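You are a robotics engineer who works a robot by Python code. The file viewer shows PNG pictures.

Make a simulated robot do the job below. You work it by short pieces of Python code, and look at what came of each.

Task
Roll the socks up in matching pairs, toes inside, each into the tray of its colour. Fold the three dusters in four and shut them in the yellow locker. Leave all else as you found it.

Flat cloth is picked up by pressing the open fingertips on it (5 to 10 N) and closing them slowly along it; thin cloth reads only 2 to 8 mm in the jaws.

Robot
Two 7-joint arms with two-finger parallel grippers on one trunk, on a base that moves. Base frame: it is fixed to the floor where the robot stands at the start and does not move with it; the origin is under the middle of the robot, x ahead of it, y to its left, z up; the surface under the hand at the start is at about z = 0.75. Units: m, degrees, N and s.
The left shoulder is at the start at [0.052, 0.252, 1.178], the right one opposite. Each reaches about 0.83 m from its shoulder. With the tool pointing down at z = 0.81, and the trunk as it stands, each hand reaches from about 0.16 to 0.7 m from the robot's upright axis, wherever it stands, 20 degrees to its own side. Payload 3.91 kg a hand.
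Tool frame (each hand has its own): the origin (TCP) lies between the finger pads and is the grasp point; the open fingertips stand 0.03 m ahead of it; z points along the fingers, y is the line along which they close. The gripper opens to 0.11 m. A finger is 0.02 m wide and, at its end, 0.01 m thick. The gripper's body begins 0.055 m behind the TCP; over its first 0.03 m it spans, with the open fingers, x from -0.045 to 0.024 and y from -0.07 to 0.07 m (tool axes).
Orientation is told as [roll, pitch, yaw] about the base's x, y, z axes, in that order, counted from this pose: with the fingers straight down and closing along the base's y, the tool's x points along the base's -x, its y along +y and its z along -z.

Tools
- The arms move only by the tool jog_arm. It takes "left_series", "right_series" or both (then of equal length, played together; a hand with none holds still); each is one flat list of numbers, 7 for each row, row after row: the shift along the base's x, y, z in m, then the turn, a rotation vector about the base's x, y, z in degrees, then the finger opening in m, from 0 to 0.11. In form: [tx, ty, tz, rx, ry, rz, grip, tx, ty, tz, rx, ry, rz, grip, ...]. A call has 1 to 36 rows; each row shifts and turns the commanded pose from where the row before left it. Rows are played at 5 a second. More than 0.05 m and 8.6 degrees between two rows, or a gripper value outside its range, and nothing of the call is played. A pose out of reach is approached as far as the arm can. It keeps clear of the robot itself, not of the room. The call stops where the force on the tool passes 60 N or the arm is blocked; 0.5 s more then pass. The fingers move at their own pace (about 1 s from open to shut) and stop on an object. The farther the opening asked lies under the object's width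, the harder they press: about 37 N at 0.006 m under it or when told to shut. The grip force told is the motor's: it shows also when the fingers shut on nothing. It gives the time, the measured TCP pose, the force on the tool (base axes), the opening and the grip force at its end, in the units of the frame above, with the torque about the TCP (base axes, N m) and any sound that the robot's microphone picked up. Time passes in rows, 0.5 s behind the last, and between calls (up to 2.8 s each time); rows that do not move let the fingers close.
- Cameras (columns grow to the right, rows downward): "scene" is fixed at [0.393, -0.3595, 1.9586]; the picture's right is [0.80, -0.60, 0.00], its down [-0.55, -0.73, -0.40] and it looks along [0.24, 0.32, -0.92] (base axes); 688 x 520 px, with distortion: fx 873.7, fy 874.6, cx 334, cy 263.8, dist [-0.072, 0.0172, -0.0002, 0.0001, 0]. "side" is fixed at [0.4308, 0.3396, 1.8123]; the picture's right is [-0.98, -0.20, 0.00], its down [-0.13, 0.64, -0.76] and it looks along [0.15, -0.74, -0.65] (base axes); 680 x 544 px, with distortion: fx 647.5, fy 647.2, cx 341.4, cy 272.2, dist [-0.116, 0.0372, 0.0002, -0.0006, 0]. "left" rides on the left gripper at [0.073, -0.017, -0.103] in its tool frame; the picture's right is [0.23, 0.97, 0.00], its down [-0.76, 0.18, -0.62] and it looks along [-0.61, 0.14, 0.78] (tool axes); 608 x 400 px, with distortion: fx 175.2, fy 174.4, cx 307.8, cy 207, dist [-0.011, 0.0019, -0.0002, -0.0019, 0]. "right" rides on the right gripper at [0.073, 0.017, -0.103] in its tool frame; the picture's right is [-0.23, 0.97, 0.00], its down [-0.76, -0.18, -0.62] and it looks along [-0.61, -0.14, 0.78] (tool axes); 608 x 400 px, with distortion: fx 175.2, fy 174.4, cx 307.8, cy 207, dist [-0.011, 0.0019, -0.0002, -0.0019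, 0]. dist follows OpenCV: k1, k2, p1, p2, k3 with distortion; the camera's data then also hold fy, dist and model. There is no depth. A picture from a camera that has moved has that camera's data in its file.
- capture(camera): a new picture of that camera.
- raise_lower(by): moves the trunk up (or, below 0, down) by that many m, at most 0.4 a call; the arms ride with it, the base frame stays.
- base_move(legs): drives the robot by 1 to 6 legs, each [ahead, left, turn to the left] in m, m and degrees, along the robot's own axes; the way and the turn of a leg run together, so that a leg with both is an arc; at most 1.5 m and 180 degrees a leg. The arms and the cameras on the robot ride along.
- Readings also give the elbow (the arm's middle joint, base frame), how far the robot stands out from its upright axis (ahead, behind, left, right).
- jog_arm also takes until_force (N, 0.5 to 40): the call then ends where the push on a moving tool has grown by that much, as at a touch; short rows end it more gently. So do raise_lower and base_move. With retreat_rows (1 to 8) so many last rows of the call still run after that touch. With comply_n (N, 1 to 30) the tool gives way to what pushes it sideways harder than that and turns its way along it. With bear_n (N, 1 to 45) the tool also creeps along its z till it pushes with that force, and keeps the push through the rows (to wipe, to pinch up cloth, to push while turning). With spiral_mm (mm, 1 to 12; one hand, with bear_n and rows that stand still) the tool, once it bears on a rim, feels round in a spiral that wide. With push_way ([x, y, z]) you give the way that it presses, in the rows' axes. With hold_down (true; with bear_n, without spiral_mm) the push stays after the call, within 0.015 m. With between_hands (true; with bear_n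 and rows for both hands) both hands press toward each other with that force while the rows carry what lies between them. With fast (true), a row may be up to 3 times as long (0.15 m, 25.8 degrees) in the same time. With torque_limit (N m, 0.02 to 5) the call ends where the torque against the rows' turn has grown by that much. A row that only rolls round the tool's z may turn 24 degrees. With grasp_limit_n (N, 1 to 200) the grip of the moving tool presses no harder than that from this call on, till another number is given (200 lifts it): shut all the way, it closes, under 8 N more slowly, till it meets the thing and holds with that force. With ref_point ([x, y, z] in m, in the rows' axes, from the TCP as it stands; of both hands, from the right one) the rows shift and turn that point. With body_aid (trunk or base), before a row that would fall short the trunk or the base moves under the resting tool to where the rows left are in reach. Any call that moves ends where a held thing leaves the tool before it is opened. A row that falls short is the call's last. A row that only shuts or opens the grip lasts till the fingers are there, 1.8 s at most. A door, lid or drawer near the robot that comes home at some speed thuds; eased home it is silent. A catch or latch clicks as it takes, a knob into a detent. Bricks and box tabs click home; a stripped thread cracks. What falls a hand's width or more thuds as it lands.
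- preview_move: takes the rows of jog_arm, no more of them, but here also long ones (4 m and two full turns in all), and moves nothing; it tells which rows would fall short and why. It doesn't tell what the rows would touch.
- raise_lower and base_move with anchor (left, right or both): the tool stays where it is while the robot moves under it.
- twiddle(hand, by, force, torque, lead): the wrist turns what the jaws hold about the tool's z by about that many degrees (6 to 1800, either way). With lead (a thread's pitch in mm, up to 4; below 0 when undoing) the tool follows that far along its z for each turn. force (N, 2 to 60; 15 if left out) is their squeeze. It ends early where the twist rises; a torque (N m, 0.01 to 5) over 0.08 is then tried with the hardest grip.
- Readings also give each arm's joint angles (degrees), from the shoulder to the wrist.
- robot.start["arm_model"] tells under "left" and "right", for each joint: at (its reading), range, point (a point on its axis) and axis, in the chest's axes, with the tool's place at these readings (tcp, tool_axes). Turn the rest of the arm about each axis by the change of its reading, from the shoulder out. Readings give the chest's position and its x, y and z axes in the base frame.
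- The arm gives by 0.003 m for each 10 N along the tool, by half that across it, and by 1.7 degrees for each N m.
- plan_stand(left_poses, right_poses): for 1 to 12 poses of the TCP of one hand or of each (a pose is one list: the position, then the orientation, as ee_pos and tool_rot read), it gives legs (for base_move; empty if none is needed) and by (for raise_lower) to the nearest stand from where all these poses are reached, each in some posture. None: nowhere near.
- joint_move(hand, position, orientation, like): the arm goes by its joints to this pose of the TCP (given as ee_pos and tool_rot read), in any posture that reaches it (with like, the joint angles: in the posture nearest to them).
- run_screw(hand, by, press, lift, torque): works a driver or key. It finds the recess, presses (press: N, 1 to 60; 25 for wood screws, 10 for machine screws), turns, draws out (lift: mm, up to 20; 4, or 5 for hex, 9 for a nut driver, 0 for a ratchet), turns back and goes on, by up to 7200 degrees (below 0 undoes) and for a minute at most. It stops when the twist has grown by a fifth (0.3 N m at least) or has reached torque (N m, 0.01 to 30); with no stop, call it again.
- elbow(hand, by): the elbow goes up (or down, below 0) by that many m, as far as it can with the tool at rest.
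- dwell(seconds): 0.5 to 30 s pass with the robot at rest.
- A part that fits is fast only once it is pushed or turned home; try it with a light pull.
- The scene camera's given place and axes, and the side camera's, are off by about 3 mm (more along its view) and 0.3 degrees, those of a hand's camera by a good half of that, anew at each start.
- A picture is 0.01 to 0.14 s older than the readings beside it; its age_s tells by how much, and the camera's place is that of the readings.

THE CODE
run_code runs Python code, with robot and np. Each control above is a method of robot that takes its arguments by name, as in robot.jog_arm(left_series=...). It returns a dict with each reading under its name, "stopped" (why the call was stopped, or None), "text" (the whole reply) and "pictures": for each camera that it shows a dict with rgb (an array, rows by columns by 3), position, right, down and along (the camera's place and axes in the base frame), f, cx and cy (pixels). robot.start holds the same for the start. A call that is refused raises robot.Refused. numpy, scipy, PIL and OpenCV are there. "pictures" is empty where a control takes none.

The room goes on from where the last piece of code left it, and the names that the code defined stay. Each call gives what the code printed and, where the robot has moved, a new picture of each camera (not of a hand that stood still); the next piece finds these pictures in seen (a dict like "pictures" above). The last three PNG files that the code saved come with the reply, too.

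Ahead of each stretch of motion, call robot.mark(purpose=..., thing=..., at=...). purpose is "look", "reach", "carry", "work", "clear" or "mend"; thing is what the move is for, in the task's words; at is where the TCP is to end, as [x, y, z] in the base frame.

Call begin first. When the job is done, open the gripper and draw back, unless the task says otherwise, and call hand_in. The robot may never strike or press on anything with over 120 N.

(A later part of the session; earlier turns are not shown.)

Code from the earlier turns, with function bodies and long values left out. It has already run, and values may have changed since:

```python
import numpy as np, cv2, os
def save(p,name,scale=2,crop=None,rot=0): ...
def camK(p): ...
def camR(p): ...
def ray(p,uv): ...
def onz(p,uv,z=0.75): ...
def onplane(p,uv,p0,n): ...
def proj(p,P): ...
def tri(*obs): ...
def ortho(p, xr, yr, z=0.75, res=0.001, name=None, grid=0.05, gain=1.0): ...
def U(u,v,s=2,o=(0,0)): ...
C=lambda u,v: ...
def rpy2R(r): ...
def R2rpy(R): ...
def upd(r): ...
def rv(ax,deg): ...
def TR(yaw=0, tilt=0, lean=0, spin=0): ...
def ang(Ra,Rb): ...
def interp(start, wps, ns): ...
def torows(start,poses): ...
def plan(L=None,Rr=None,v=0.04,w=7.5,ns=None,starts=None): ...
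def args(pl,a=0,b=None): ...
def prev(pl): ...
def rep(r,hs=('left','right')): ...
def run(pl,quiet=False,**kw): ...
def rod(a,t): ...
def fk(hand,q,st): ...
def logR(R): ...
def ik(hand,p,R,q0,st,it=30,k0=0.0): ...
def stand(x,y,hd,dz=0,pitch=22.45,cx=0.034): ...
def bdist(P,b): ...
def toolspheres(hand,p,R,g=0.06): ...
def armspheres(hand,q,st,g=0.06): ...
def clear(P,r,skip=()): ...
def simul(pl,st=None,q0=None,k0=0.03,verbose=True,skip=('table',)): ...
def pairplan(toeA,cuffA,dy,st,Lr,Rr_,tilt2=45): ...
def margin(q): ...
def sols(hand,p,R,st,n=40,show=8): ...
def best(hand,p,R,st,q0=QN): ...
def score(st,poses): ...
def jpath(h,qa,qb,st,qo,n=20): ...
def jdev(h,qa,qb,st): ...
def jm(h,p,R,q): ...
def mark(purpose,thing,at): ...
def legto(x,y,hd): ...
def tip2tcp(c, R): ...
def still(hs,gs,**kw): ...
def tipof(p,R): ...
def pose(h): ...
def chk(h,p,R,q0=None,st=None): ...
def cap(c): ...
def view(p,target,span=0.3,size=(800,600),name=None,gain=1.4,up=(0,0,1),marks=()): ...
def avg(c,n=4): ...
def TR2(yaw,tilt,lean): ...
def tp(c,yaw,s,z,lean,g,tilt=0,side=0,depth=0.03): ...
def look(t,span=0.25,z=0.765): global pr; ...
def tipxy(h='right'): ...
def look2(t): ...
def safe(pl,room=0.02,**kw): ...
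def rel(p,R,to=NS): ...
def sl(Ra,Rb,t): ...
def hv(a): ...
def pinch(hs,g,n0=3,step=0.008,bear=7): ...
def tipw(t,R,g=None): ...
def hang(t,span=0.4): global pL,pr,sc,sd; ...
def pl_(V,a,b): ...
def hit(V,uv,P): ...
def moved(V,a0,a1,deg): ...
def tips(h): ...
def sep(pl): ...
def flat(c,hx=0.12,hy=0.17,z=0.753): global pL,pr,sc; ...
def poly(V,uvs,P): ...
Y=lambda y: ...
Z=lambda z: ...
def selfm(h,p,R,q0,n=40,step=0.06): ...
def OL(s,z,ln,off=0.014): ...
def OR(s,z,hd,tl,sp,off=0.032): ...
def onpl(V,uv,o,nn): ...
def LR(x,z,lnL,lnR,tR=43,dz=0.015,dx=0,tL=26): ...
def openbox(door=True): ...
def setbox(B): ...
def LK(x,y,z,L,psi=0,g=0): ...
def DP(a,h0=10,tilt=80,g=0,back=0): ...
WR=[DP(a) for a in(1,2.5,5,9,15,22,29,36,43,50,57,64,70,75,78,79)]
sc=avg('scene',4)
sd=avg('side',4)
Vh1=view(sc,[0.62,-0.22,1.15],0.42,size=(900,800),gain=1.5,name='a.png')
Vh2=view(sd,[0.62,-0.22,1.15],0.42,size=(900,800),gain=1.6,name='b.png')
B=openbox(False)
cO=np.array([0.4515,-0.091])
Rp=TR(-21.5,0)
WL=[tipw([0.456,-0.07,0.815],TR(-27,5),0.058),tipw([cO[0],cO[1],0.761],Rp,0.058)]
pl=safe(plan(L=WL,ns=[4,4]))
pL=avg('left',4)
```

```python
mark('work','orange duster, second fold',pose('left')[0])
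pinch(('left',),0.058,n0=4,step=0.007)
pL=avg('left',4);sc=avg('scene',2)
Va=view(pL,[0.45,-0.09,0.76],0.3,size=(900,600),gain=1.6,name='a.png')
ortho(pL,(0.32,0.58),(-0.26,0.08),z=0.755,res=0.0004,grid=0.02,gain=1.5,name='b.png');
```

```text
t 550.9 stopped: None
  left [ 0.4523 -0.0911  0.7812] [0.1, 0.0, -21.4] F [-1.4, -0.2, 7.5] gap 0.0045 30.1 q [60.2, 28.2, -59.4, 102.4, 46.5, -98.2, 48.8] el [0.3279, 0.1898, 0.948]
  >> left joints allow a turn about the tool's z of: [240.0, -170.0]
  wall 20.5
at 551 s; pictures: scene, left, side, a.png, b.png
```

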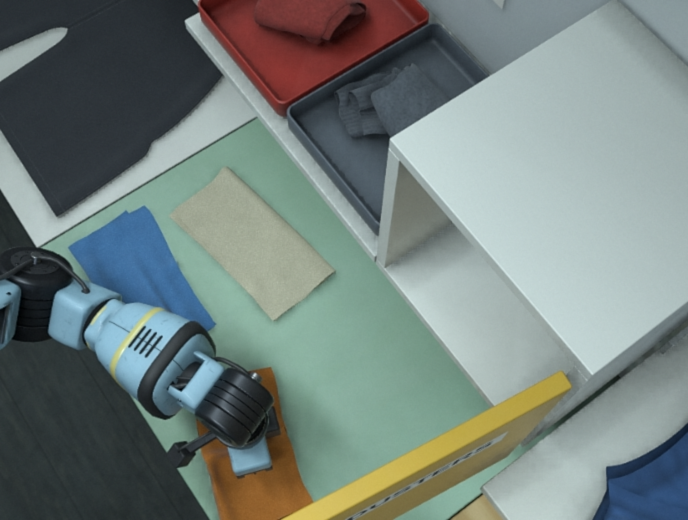

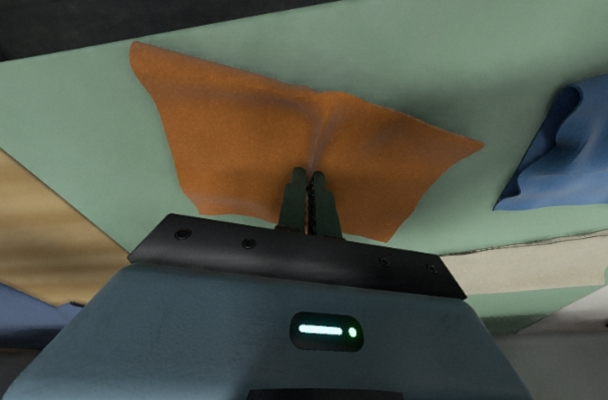

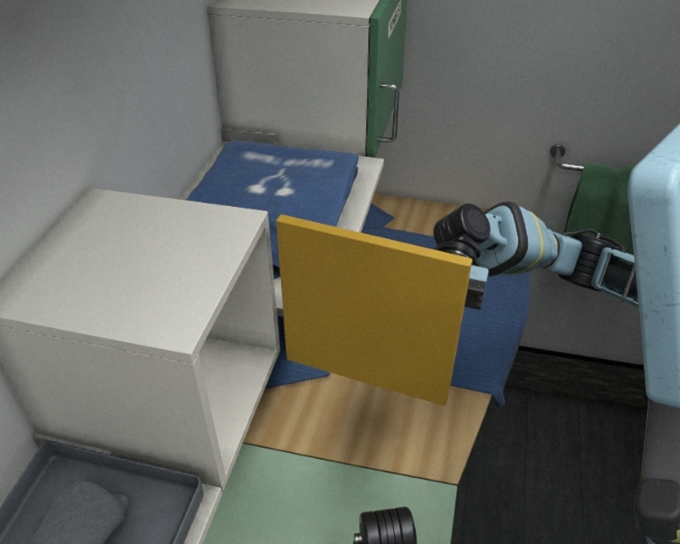

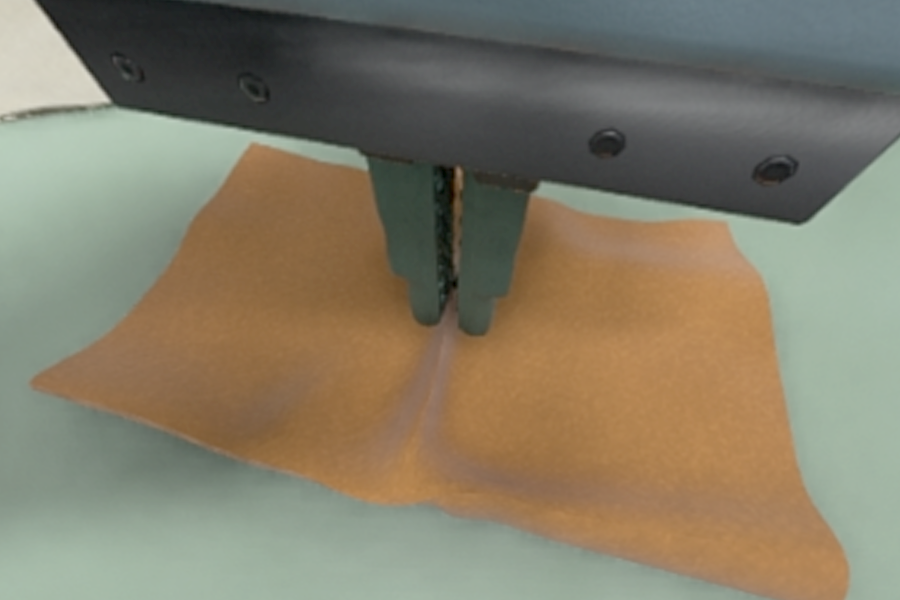

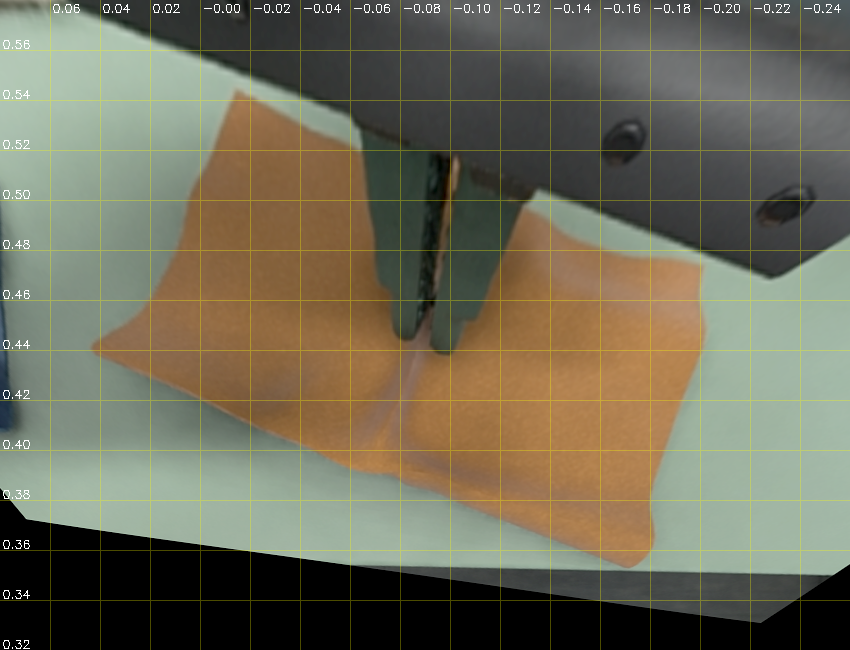

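```python
p,R=pose('left')
WL=[(p+[0,0,0.012],R,0),(p+[0,0,0.125],R,0)]
pl=safe(plan(L=WL,ns=[2,6]))
run(pl)
pL=avg('left',4);sc=avg('scene',2);sd=avg('side',3);pr=avg('right',3)
Va=view(pL,[0.45,-0.09,0.83],0.24,size=(800,700),gain=1.6,name='a.png')
Vb=view(sd,[0.45,-0.09,0.83],0.24,size=(600,600),gain=1.6,name='b.png')
Vc=view(pr,[0.45,-0.09,0.83],0.3,size=(600,600),gain=2.0,name='c.png')
```

```text
{'left err': (np.float64(0.0), 7), 'left room': (0.108, 'door0', 7), 'left table': (0.089, 0), 'arms': (0.191, 7)}
t 553.4 stopped: None
  left [ 0.4525 -0.0904  0.9036] [0.0, 0.0, -21.3] F [0.3, 0.1, 0.9] gap 0.0045 30.1 q [79.5, 33.4, -66.0, 112.5, 66.4, -103.8, 61.2] el [0.3861, 0.204, 1.032]
  >> left joints allow a turn about the tool's z of: [240.0, -110.0]
  wall 12.1
at 554 s; pictures: scene, left, side, a.png, b.png, c.png
```

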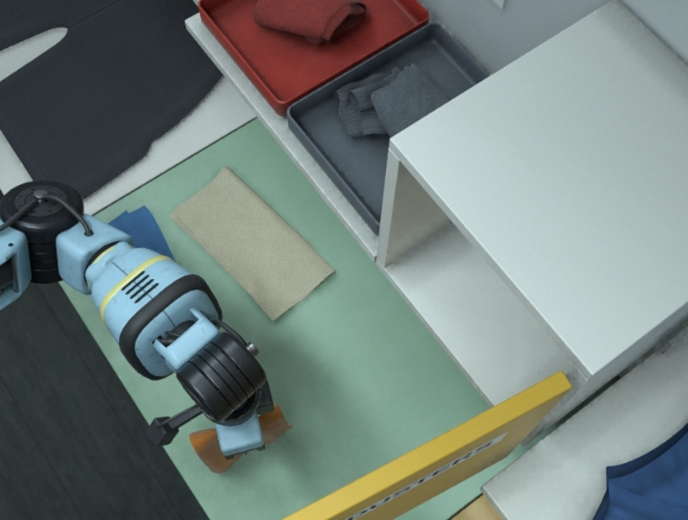

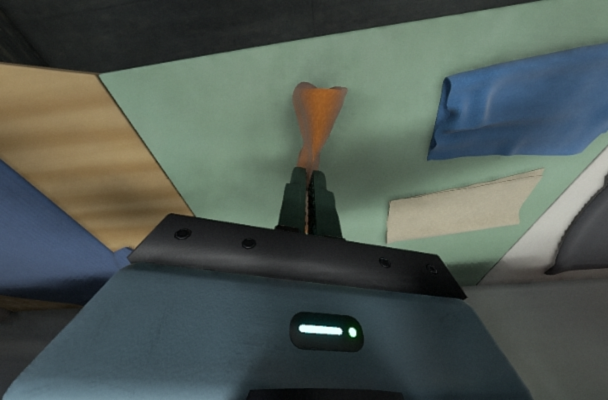

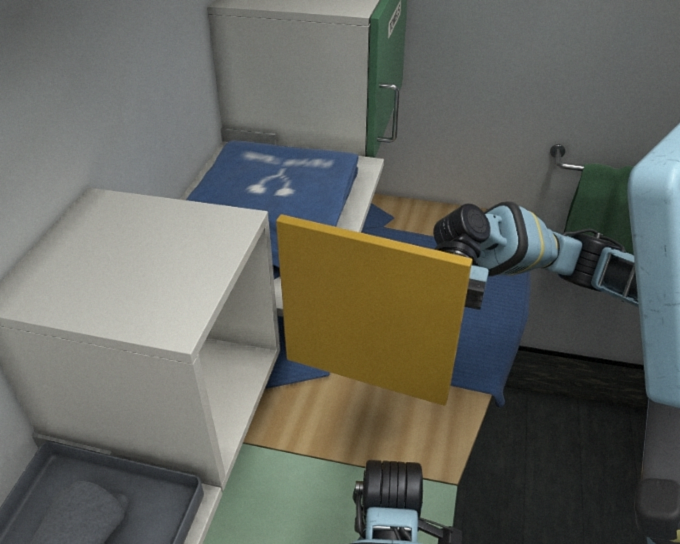

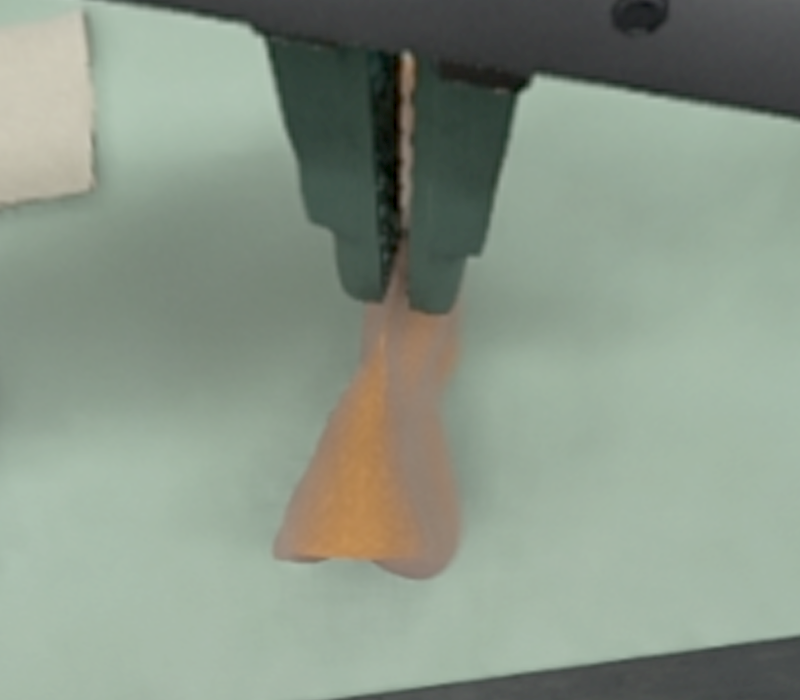

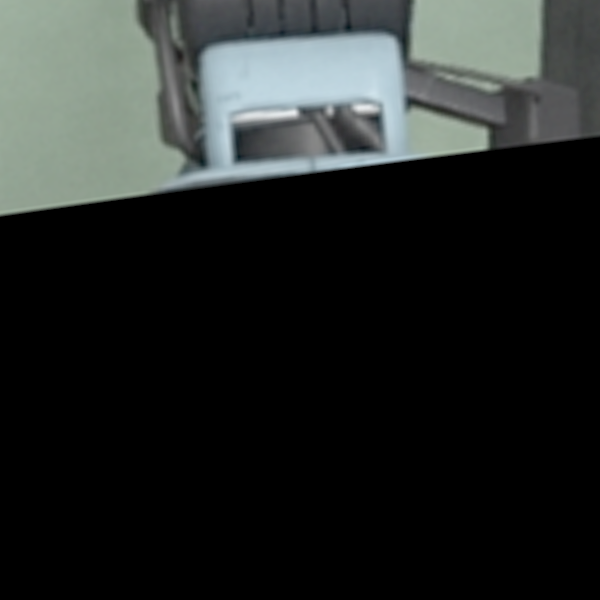

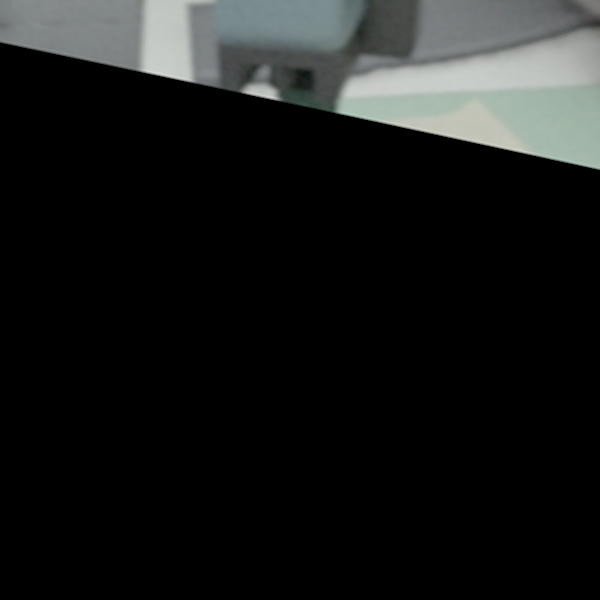

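```python
p,R=pose('left')
wE=LK(0.625,-0.195,1.185,80,-6)
def carry(p,R,wE,ts=(0.3,0.65),bow=((-0.01,0.01,0.02),(-0.015,0.01,0.02))):
    t0=p+0.03*R[:,2];t1=wE[0]+0.03*wE[1][:,2]
    return [tipw(t0+(t1-t0)*t+np.array(b),sl(R,wE[1],t),0) for t,b in zip(ts,bow)]+[wE]
WL=carry(p,R,wE)
pl=plan(L=WL,w=8,v=0.035);print(pl['ns']);simul(pl)
r=robot.preview_move(**args(pl,0,36));print(r['text'][:300])
pl2=plan(L=WL+[LK(0.82,-0.203,1.18,80,-4),LK(0.80,-0.203,1.145,72,-4),LK(0.765,-0.202,1.105,60,-4),LK(0.74,-0.202,1.075,50,-4)],w=8,v=0.035);simul(pl2)
```

```text
[4, 5, 5]
3 left [ 106.   27.  -83.  116.   65. -109.   55.] el [0.43 0.16 1.15]
8 left [ 129.   20.  -99.  116.   54. -104.   39.] el [0.43 0.12 1.27]
13 left [ 134.   21. -107.  111.   27.  -88.   15.] el [0.42 0.13 1.29]
{'left err': (np.float64(0.0), 13), 'left room': (0.019, 'door0', 12), 'left table': (0.233, 0), 'arms': (0.103, 8)}
every row is in reach
3 left [ 106.   27.  -83.  116.   65. -109.   55.] el [0.43 0.16 1.15]
8 left [ 129.   20.  -99.  116.   54. -104.   39.] el [0.43 0.12 1.27]
13 left [ 135.   21. -107.  111.   27.  -88.   15.] el [0.42 0.13 1.29]
19 left [120.  12. -97.  63.  20. -59.  -5.] el [0.44 0.07 1.22]
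21 left [117.  13. -93.  67.  26. -63. -10.] el [0.44 0.08 1.21]
23 left [115.  15. -89.  72.  35. -70. -16.] el [0.44 0.09 1.2 ]
25 left [113.  15. -85.  73.  43. -75. -20.] el [0.44 0.09 1.19]
{'left err': (np.float64(0.0), 25), 'left room': (0.016, 'door0', 12), 'left table': (0.233, 0), 'arms': (0.1, 10)}
at 554 s; pictures: scene, side
```

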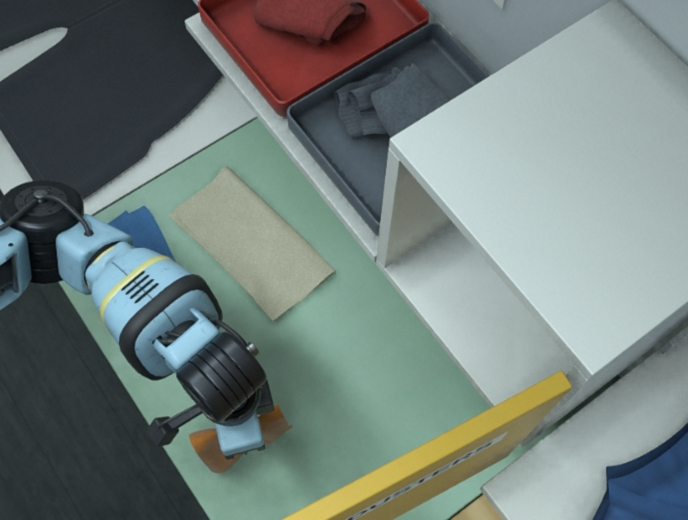

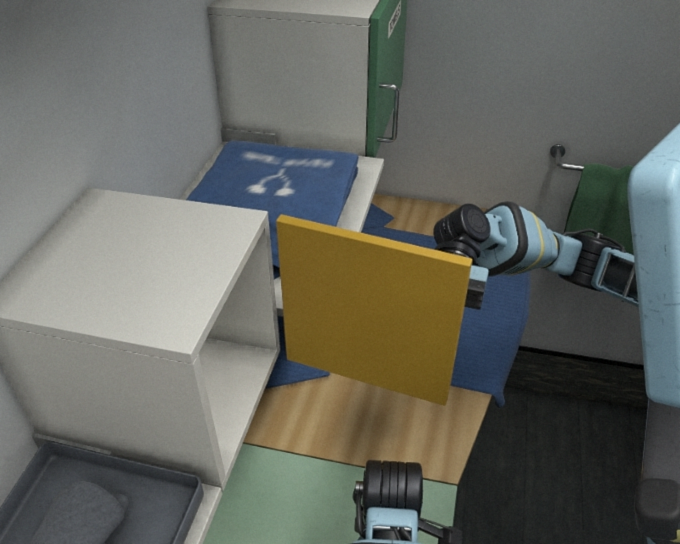

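```python
wE=LK(0.63,-0.188,1.185,80,-8)
WL=carry(p,R,wE)
pl=safe(plan(L=WL,w=8,v=0.035),room=0.025)
mark('carry','orange duster',LK(0.82,-0.203,1.18,80,-4)[0])
run(pl)
def inl(t,span=0.3):
    global pL,sc,sd
    pL=avg('left',4);sc=avg('scene',3);sd=avg('side',3)
    return view(pL,t,span,size=(700,700),gain=1.8,name='a.png'),view(sc,t,span,size=(700,700),gain=1.5,name='b.png'),view(sd,t,span,size=(700,700),gain=1.6,name='c.png')
Va,Vb,Vc=inl([0.64,-0.19,1.14])
```

```text
{'left err': (np.float64(0.0), 13), 'left room': (0.031, 'door0', 11), 'left table': (0.233, 0), 'arms': (0.111, 8)}
t 556.8 stopped: None
  left [ 0.6003 -0.1839  1.19  ] [80.0, 0.2, -98.0] F [-2.9, -5.0, 1.5] gap 0.0042 29.4 q [140.0, 21.7, -113.0, 112.5, 28.5, -82.9, 18.7] el [0.4078, 0.136, 1.317]
  >> left joints allow a turn about the tool's z of: [220.0, -240.0]
  wall 18.4
at 557 s; pictures: scene, left, side, a.png, b.png, c.png
```

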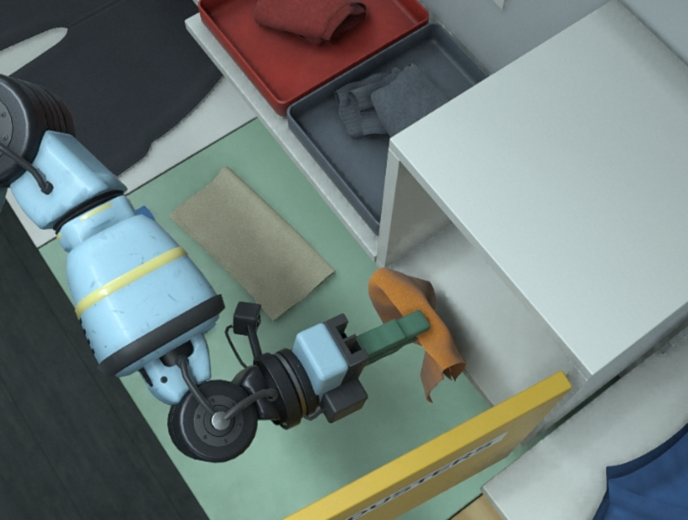

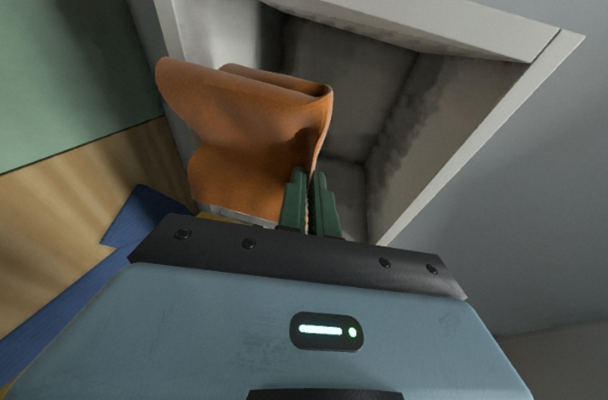

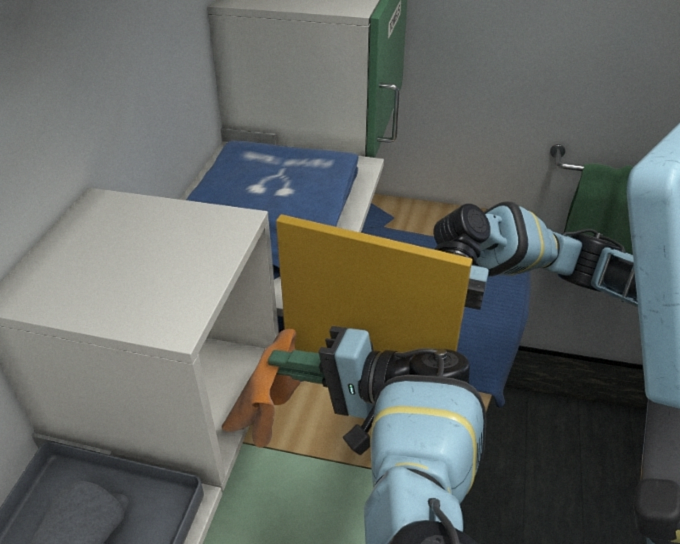

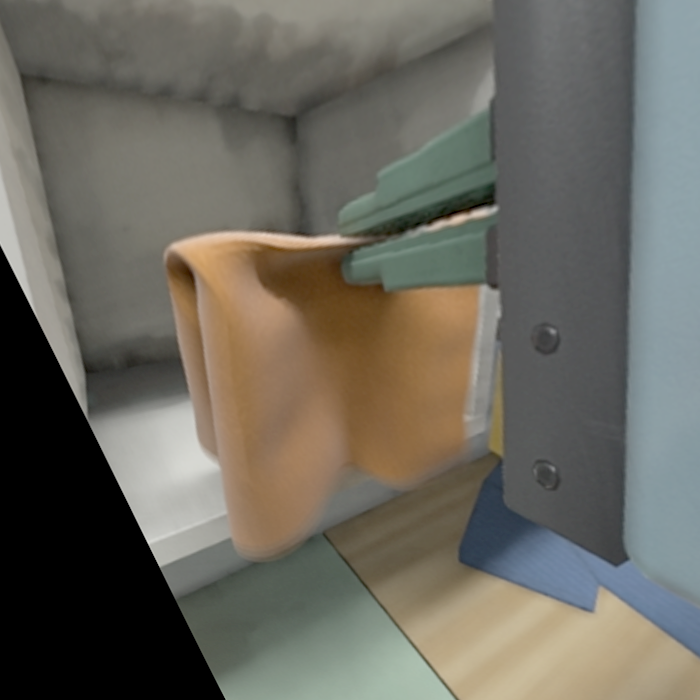

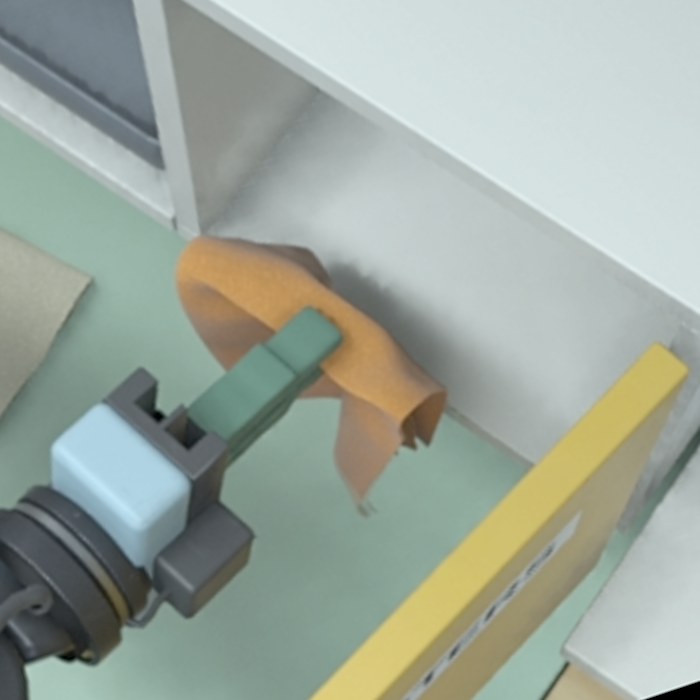

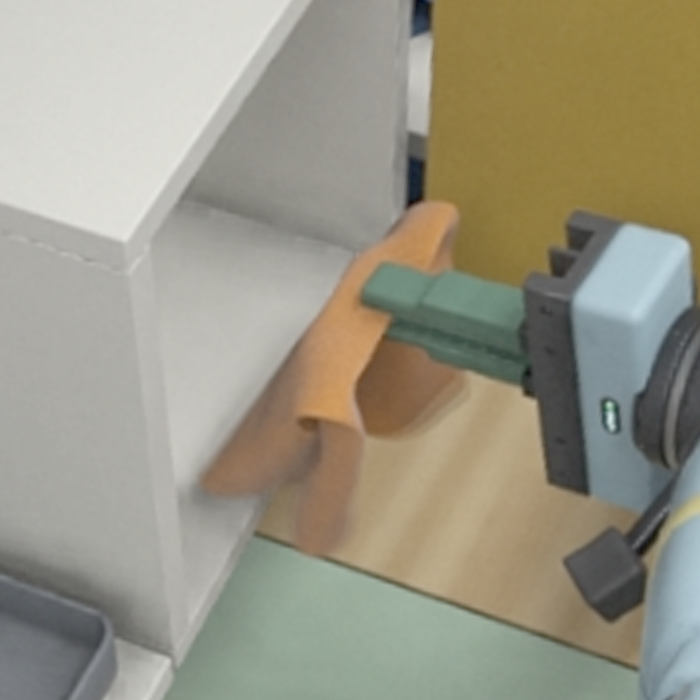

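```python
Va,Vb,Vc=inl([0.64,-0.19,1.14])
print(tips('left'))
```

```text
[ 0.62955924 -0.18799376  1.18479059]
at 559 s; pictures: a.png, b.png, c.png
```

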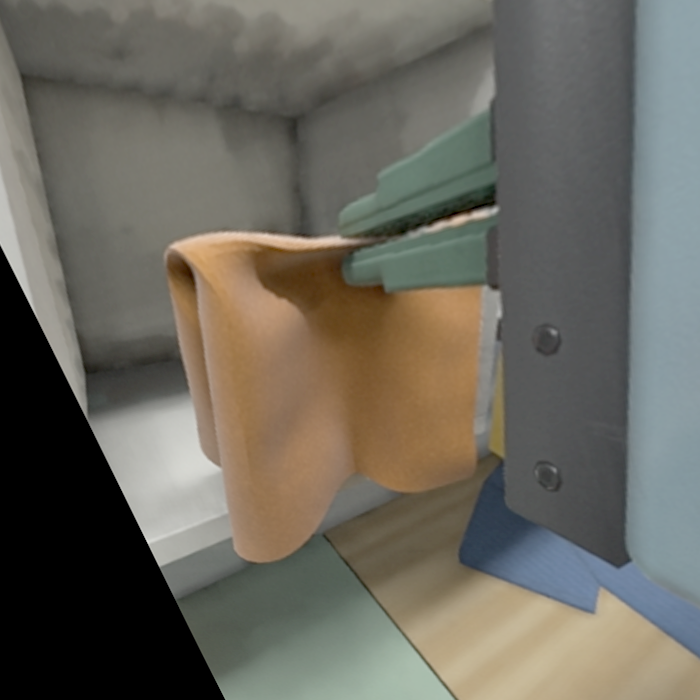

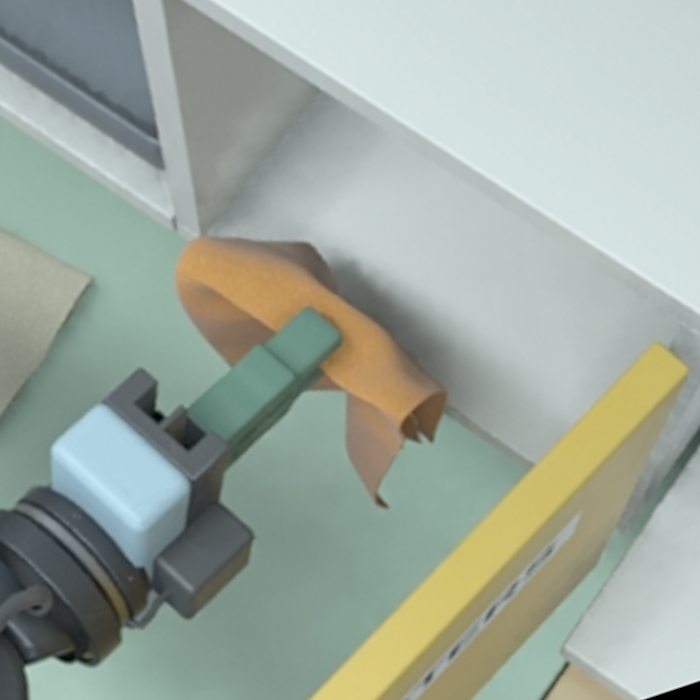

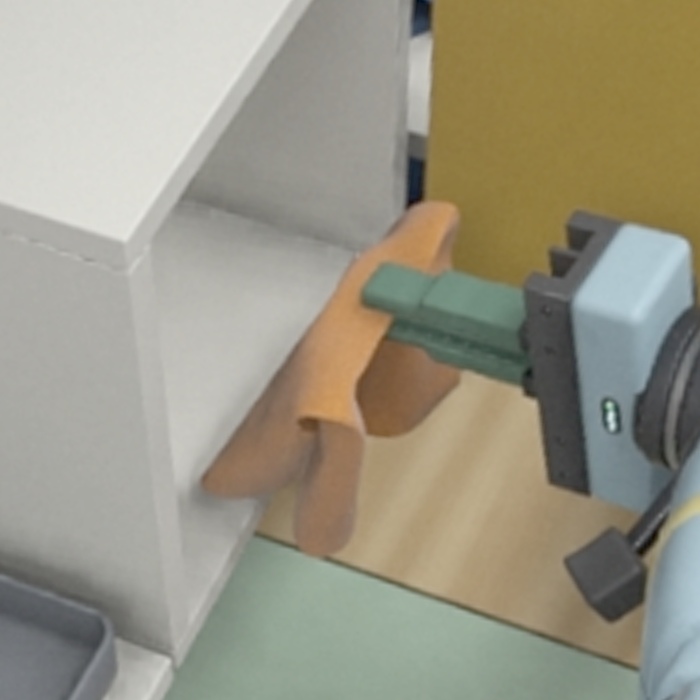

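```python
print('near L',tri((Va,(250,560)),(Vc,(315,555))))
print('far L',tri((Va,(210,460)),(Vc,(205,490)),(Vb,(310,243))))
print('near R',tri((Va,(475,470)),(Vb,(385,506))),tri((Vb,(385,506)),(Vc,(458,383))))
print('fold L',tri((Vb,(200,240)),(Vc,(310,420))),'fold R',tri((Vb,(420,420)),(Vc,(445,205))))
print('back floor',onz(Va,(88,372),1.056),onz(Va,(175,362),1.056),'front floor',onz(Va,(152,542),1.056),onz(Va,(228,515),1.056))
print('back ceil',onz(Va,(22,78),1.297),onz(Va,(295,118),1.297))
WL=[LK(0.75,-0.203,1.188,82,-4),LK(0.845,-0.205,1.183,82,-2.5),LK(0.83,-0.205,1.158,77,-2.5),LK(0.795,-0.204,1.14,71,-2.5)]
pl=plan(L=WL,ns=[3,3,2,3]);simul(pl)
```

```text
near L (array([ 0.6358, -0.1372,  1.0601]), [0.0004, 0.0004])
far L (array([ 0.6881, -0.1358,  1.0822]), [0.0033, 0.0012, 0.004])
near R (array([ 0.6038, -0.2336,  1.0844]), [0.0009, 0.0009]) (array([ 0.6042, -0.2333,  1.0848]), [0.0003, 0.0003])
fold L (array([ 0.6308, -0.1195,  1.1802]), [0.0019, 0.0019]) fold R (array([ 0.6165, -0.24  ,  1.1898]), [0.0002, 0.0002])
back floor [ 0.94435195 -0.09375203  1.056     ] [ 0.92783568 -0.16912703  1.056     ] front floor [ 0.67466391 -0.10644164  1.056     ] [ 0.6725317 -0.1400631  1.056    ]
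back ceil [ 0.93431486 -0.0914581   1.297     ] [ 0.92358937 -0.31595536  1.297     ]
2 left [ 129.   16. -107.   84.   22.  -70.    8.] el [0.43 0.1  1.26]
5 left [ 120.    7. -101.   52.   20.  -54.   -3.] el [0.43 0.04 1.22]
7 left [118.   9. -96.  57.  22. -58.  -7.] el [0.43 0.05 1.21]
10 left [116.  13. -91.  67.  25. -66. -11.] el [0.44 0.07 1.2 ]
{'left err': (np.float64(0.0), 10), 'left room': (0.021, 'lkL', 3), 'left table': (0.355, 9), 'arms': (0.126, 0)}
at 559 s; pictures: none, as the robot has not moved
```

```python
WL=[LK(0.66,-0.193,1.197,84,-7),LK(0.76,-0.204,1.198,86,-3.5),LK(0.848,-0.206,1.194,85,-2),LK(0.836,-0.206,1.176,81,-2),LK(0.806,-0.205,1.156,76,-2),LK(0.775,-0.205,1.133,69,-2)]
pl=plan(L=WL,ns=[1,3,4,2,3,3]);simul(pl)
pl=safe(pl,room=0.015)
mark('carry','orange duster',LK(0.73,-0.204,1.075,52,-2)[0])
run(pl)
Va,Vb,Vc=inl([0.79,-0.2,1.09])
```

```text
0 left [ 137.   21. -112.  106.   23.  -82.   17.] el [0.41 0.13 1.3 ]
3 left [ 127.   16. -106.   81.   17.  -70.    8.] el [0.43 0.09 1.25]
7 left [119.   6. -97.  51.  15. -54.  -2.] el [0.43 0.04 1.21]
9 left [117.   8. -93.  55.  16. -57.  -6.] el [0.43 0.05 1.2 ]
12 left [115.  12. -88.  65.  18. -65. -10.] el [0.44 0.07 1.19]
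15 left [112.  14. -84.  72.  22. -72. -14.] el [0.44 0.08 1.18]
{'left err': (np.float64(0.0), 15), 'left room': (0.02, 'lkC', 4), 'left table': (0.352, 15), 'arms': (0.123, 1)}
{'left err': (np.float64(0.0), 15), 'left room': (0.02, 'lkC', 4), 'left table': (0.352, 15), 'arms': (0.123, 1)}
t 562.1 stopped: None
  left [ 0.7464 -0.2038  1.1434] [69.1, -0.1, -92.2] F [-2.5, -4.6, 1.9] gap 0.0042 29.5 q [129.0, 11.4, -112.5, 72.4, 39.3, -62.5, 3.4] el [0.4267, 0.072, 1.2649]
  >> left joints allow a turn about the tool's z of: [190.0, -230.0]
  wall 18.2
at 562 s; pictures: scene, left, side, a.png, b.png, c.png
```

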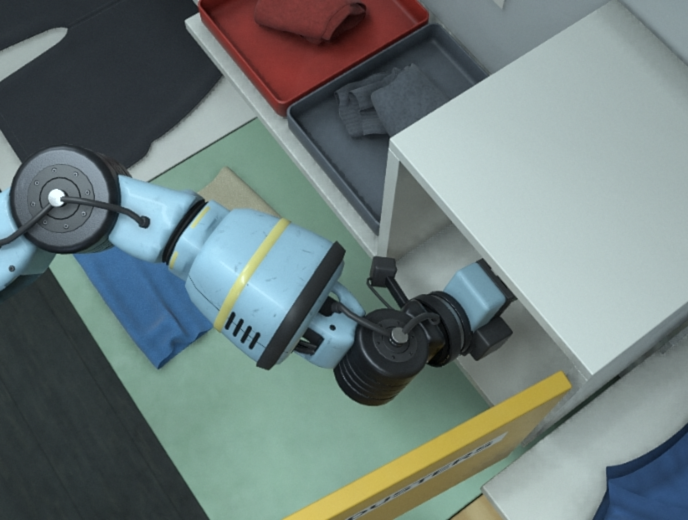

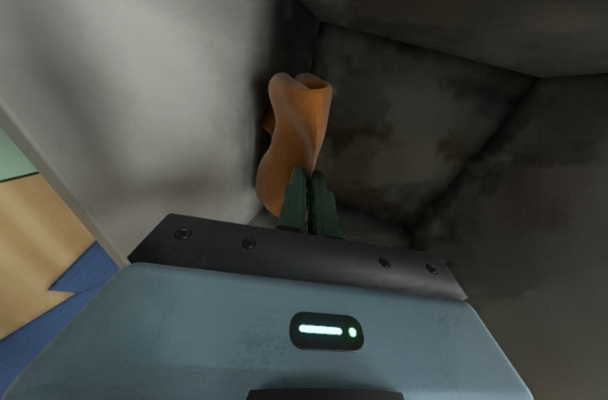

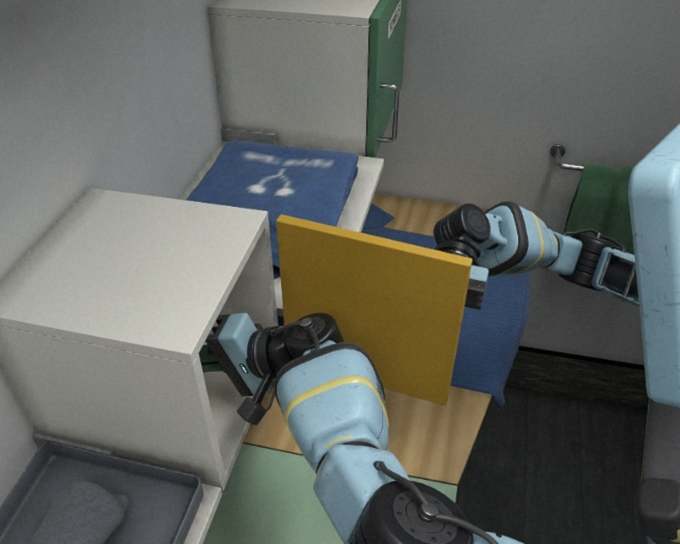

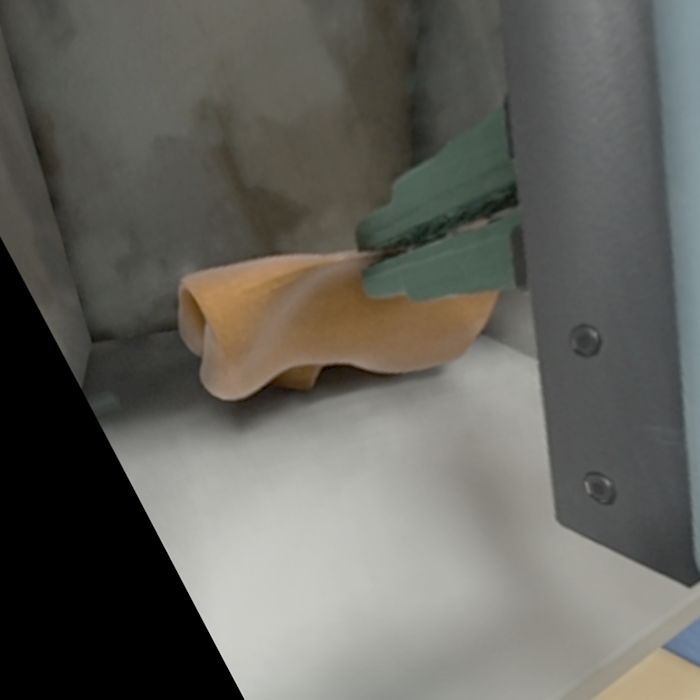

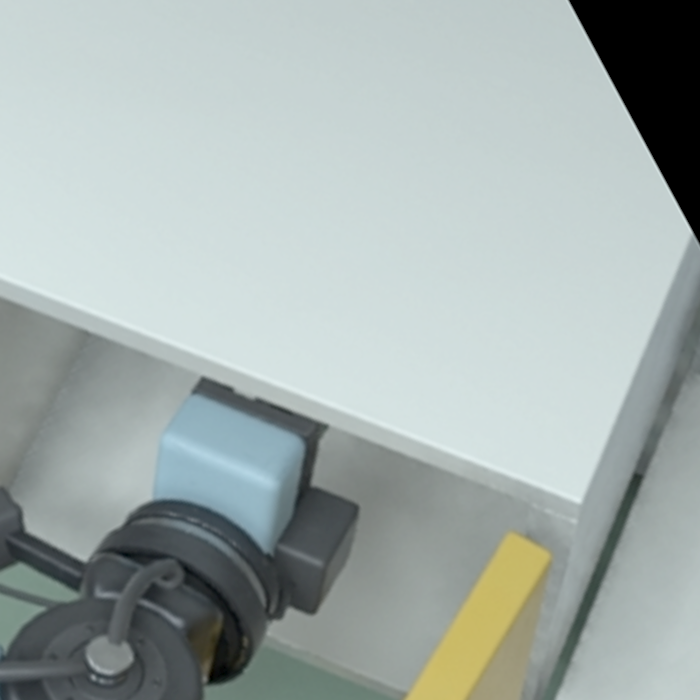

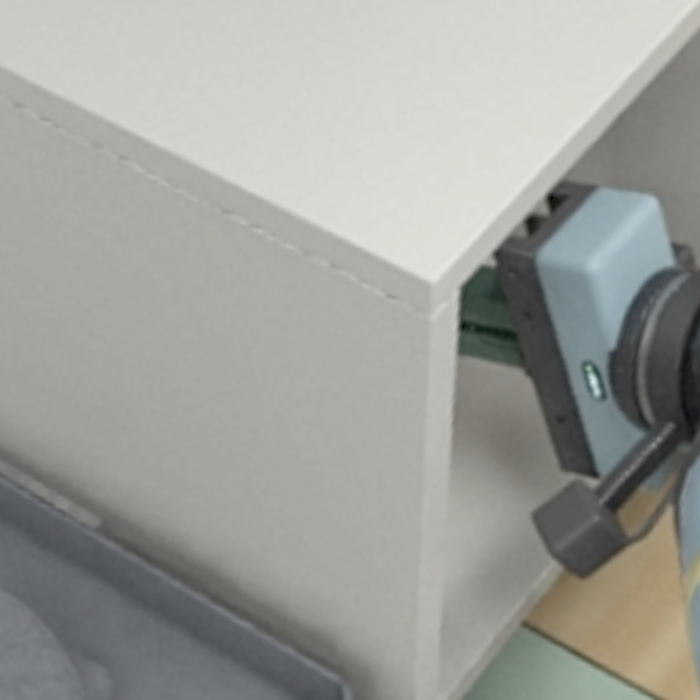

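```python
for uv in((312,388),(225,400),(400,372),(460,355),(200,355)): print(uv,onz(Va,uv,1.058).round(3),onz(Va,uv,1.075).round(3))
pL=avg('left',10)
Va=view(pL,[0.81,-0.19,1.09],0.17,size=(1000,700),gain=2.2,name='a.png')
```

```text
(312, 388) [ 0.819 -0.193  1.058] [ 0.792 -0.183  1.075]
(225, 400) [ 0.828 -0.151  1.058] [ 0.799 -0.147  1.075]
(400, 372) [ 0.813 -0.243  1.058] [ 0.787 -0.224  1.075]
(460, 355) [ 0.815 -0.287  1.058] [ 0.789 -0.261  1.075]
(200, 355) [ 0.886 -0.148  1.058] [ 0.848 -0.145  1.075]
at 562 s; pictures: a.png
```

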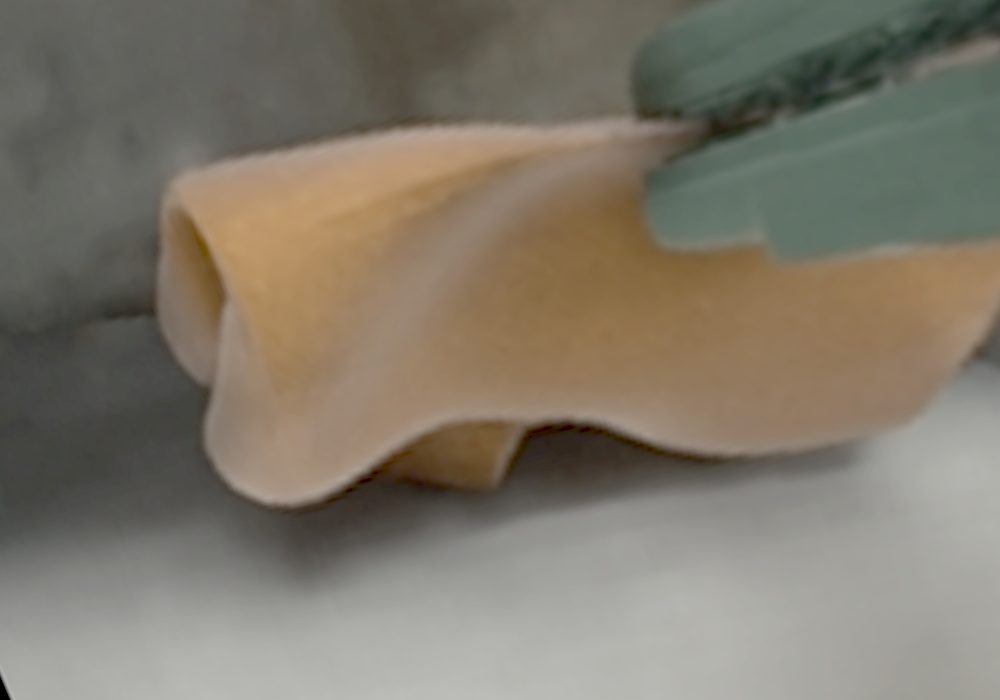

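```python
WL=[LK(0.748,-0.204,1.108,62,-2),LK(0.727,-0.204,1.083,54,-2)]
pl=plan(L=WL,ns=[3,3]);simul(pl)
pl=safe(pl,room=0.01)
run(pl)
pL=avg('left',8);sc=avg('scene',3);sd=avg('side',3)
Va=view(pL,[0.78,-0.19,1.07],0.2,size=(1000,700),gain=2.0,name='a.png')
Vb=view(sc,[0.73,-0.2,1.07],0.22,size=(700,600),gain=1.6,name='b.png')
Vc=view(sd,[0.73,-0.2,1.07],0.22,size=(700,600),gain=1.6,name='c.png')
```

```text
2 left [ 125.   14. -104.   77.   42.  -69.   -2.] el [0.43 0.08 1.24]
5 left [121.  15. -98.  78.  46. -73.  -8.] el [0.44 0.09 1.23]
{'left err': (np.float64(0.0), 5), 'left room': (0.027, 'lkF', 5), 'left table': (0.331, 5), 'arms': (0.133, 5)}
{'left err': (np.float64(0.0), 5), 'left room': (0.027, 'lkF', 5), 'left table': (0.331, 5), 'arms': (0.133, 5)}
t 563.8 stopped: None
  left [ 0.7026 -0.2029  1.1013] [53.8, 0.0, -91.8] F [-1.8, -4.4, 1.7] gap 0.0042 28.3 q [129.1, 13.0, -110.1, 77.6, 54.5, -66.9, -2.3] el [0.4281, 0.0799, 1.2648]
  >> left joints allow a turn about the tool's z of: [180.0, -240.0]
  wall 8.6
at 564 s; pictures: scene, left, side, a.png, b.png, c.png
```

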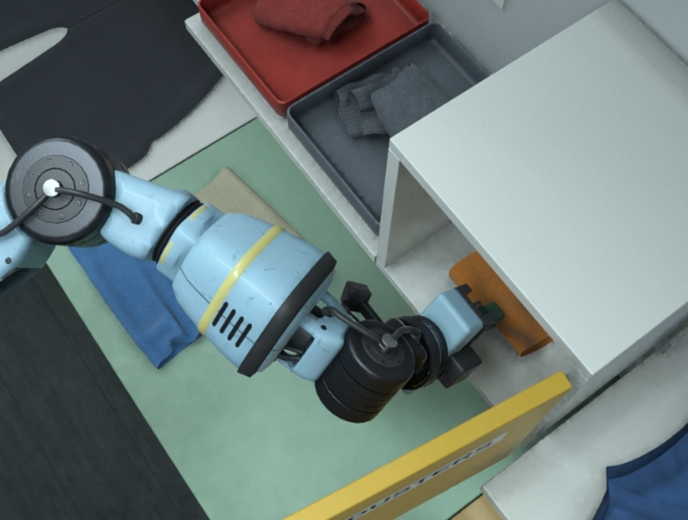

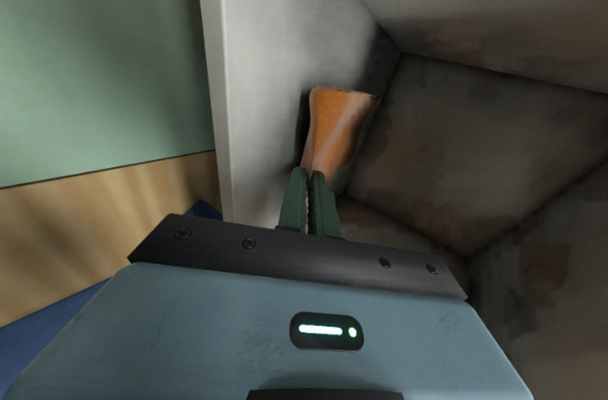

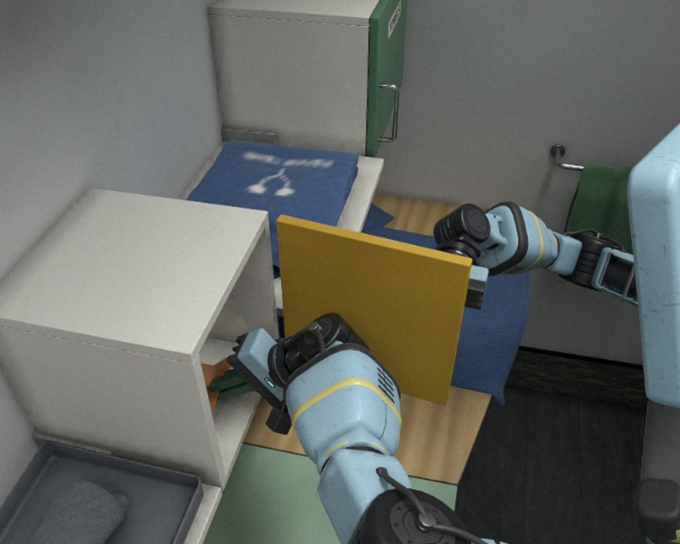

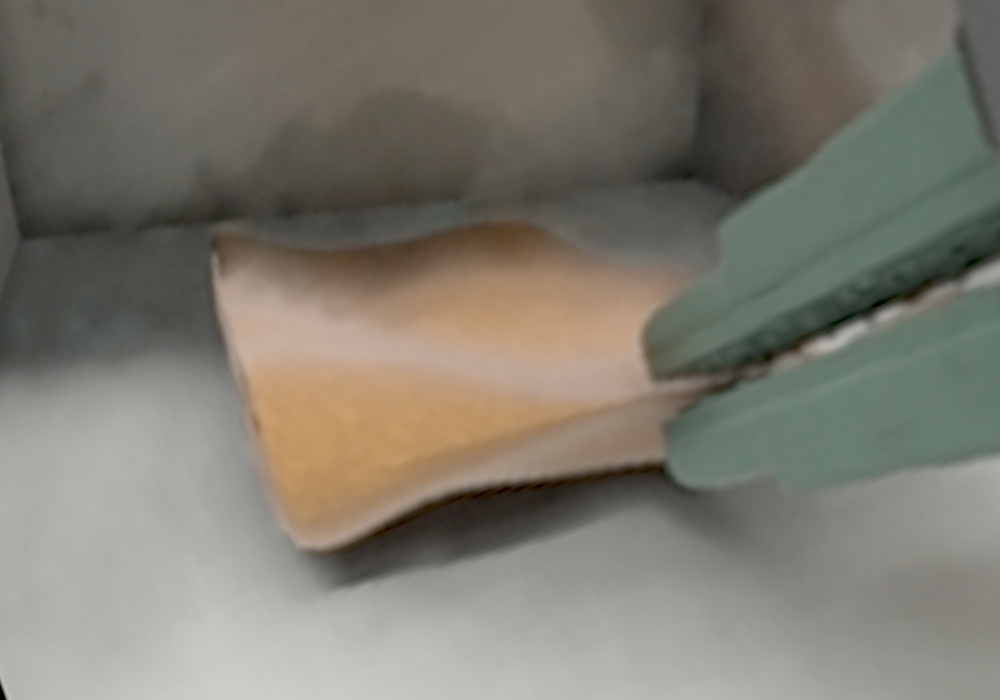

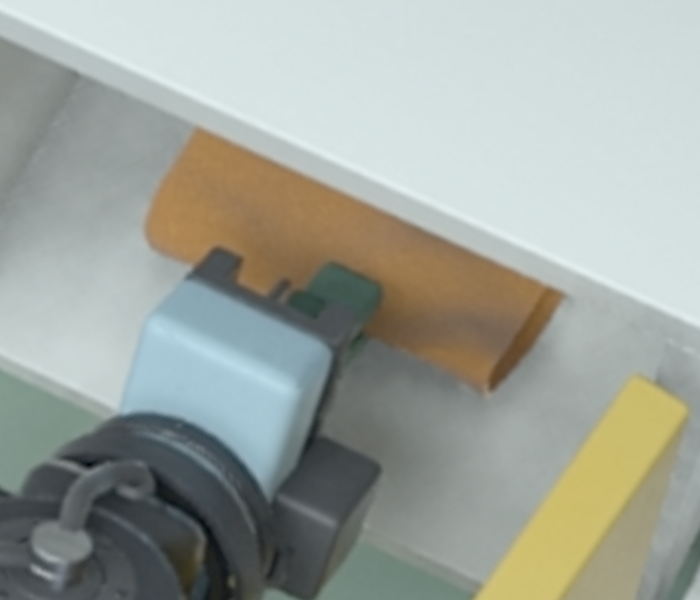

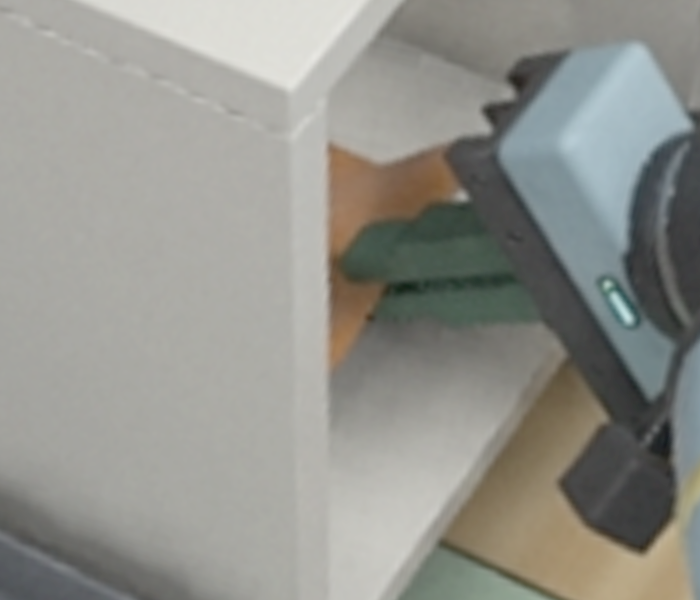

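```python
WL=[LK(0.721,-0.204,1.076,52,-2),LK(0.719,-0.204,1.077,52,-2,0.018),LK(0.692,-0.203,1.088,54,-2,0.024),LK(0.655,-0.198,1.115,58,-5,0.04)]
pl=plan(L=WL,ns=[2,3,2,2]);simul(pl)
pl=safe(pl,room=0.008)
mark('clear','orange duster',WL[-1][0])
run(pl)
pL=avg('left',8);sc=avg('scene',3);sd=avg('side',3)
Va=view(pL,[0.78,-0.19,1.07],0.22,size=(1000,700),gain=2.0,name='a.png')
Vb=view(sc,[0.73,-0.2,1.07],0.22,size=(700,600),gain=1.6,name='b.png')
ortho(pL,(0.66,0.93),(-0.33,-0.07),z=1.064,res=0.0004,grid=0.02,gain=2.0,name='c.png');
```

```text
1 left [ 126.   14. -105.   78.   53.  -70.   -5.] el [0.43 0.09 1.25]
4 left [ 123.   15. -100.   79.   50.  -73.   -7.] el [0.43 0.09 1.23]
6 left [122.  17. -98.  87.  46. -78.  -4.] el [0.43 0.1  1.23]
8 left [124.  21. -95.  99.  42. -83.  -1.] el [0.43 0.12 1.24]
{'left err': (np.float64(0.0), 8), 'left room': (0.015, 'lkF', 4), 'left table': (0.328, 1), 'arms': (0.117, 7)}
{'left err': (np.float64(0.0), 8), 'left room': (0.015, 'lkF', 4), 'left table': (0.328, 1), 'arms': (0.117, 7)}
t 566.2 stopped: None
  left [ 0.6301 -0.1961  1.1306] [58.1, 0.0, -95.0] F [-2.2, -4.4, 1.6] gap 0.0398 0.0 q [134.3, 18.7, -109.4, 98.3, 49.6, -74.7, 7.2] el [0.418, 0.1151, 1.296]
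  >> left joints allow a turn about the tool's z of: [200.0, -240.0]
  wall 8.7
at 566 s; pictures: scene, left, side, a.png, b.png, c.png
```

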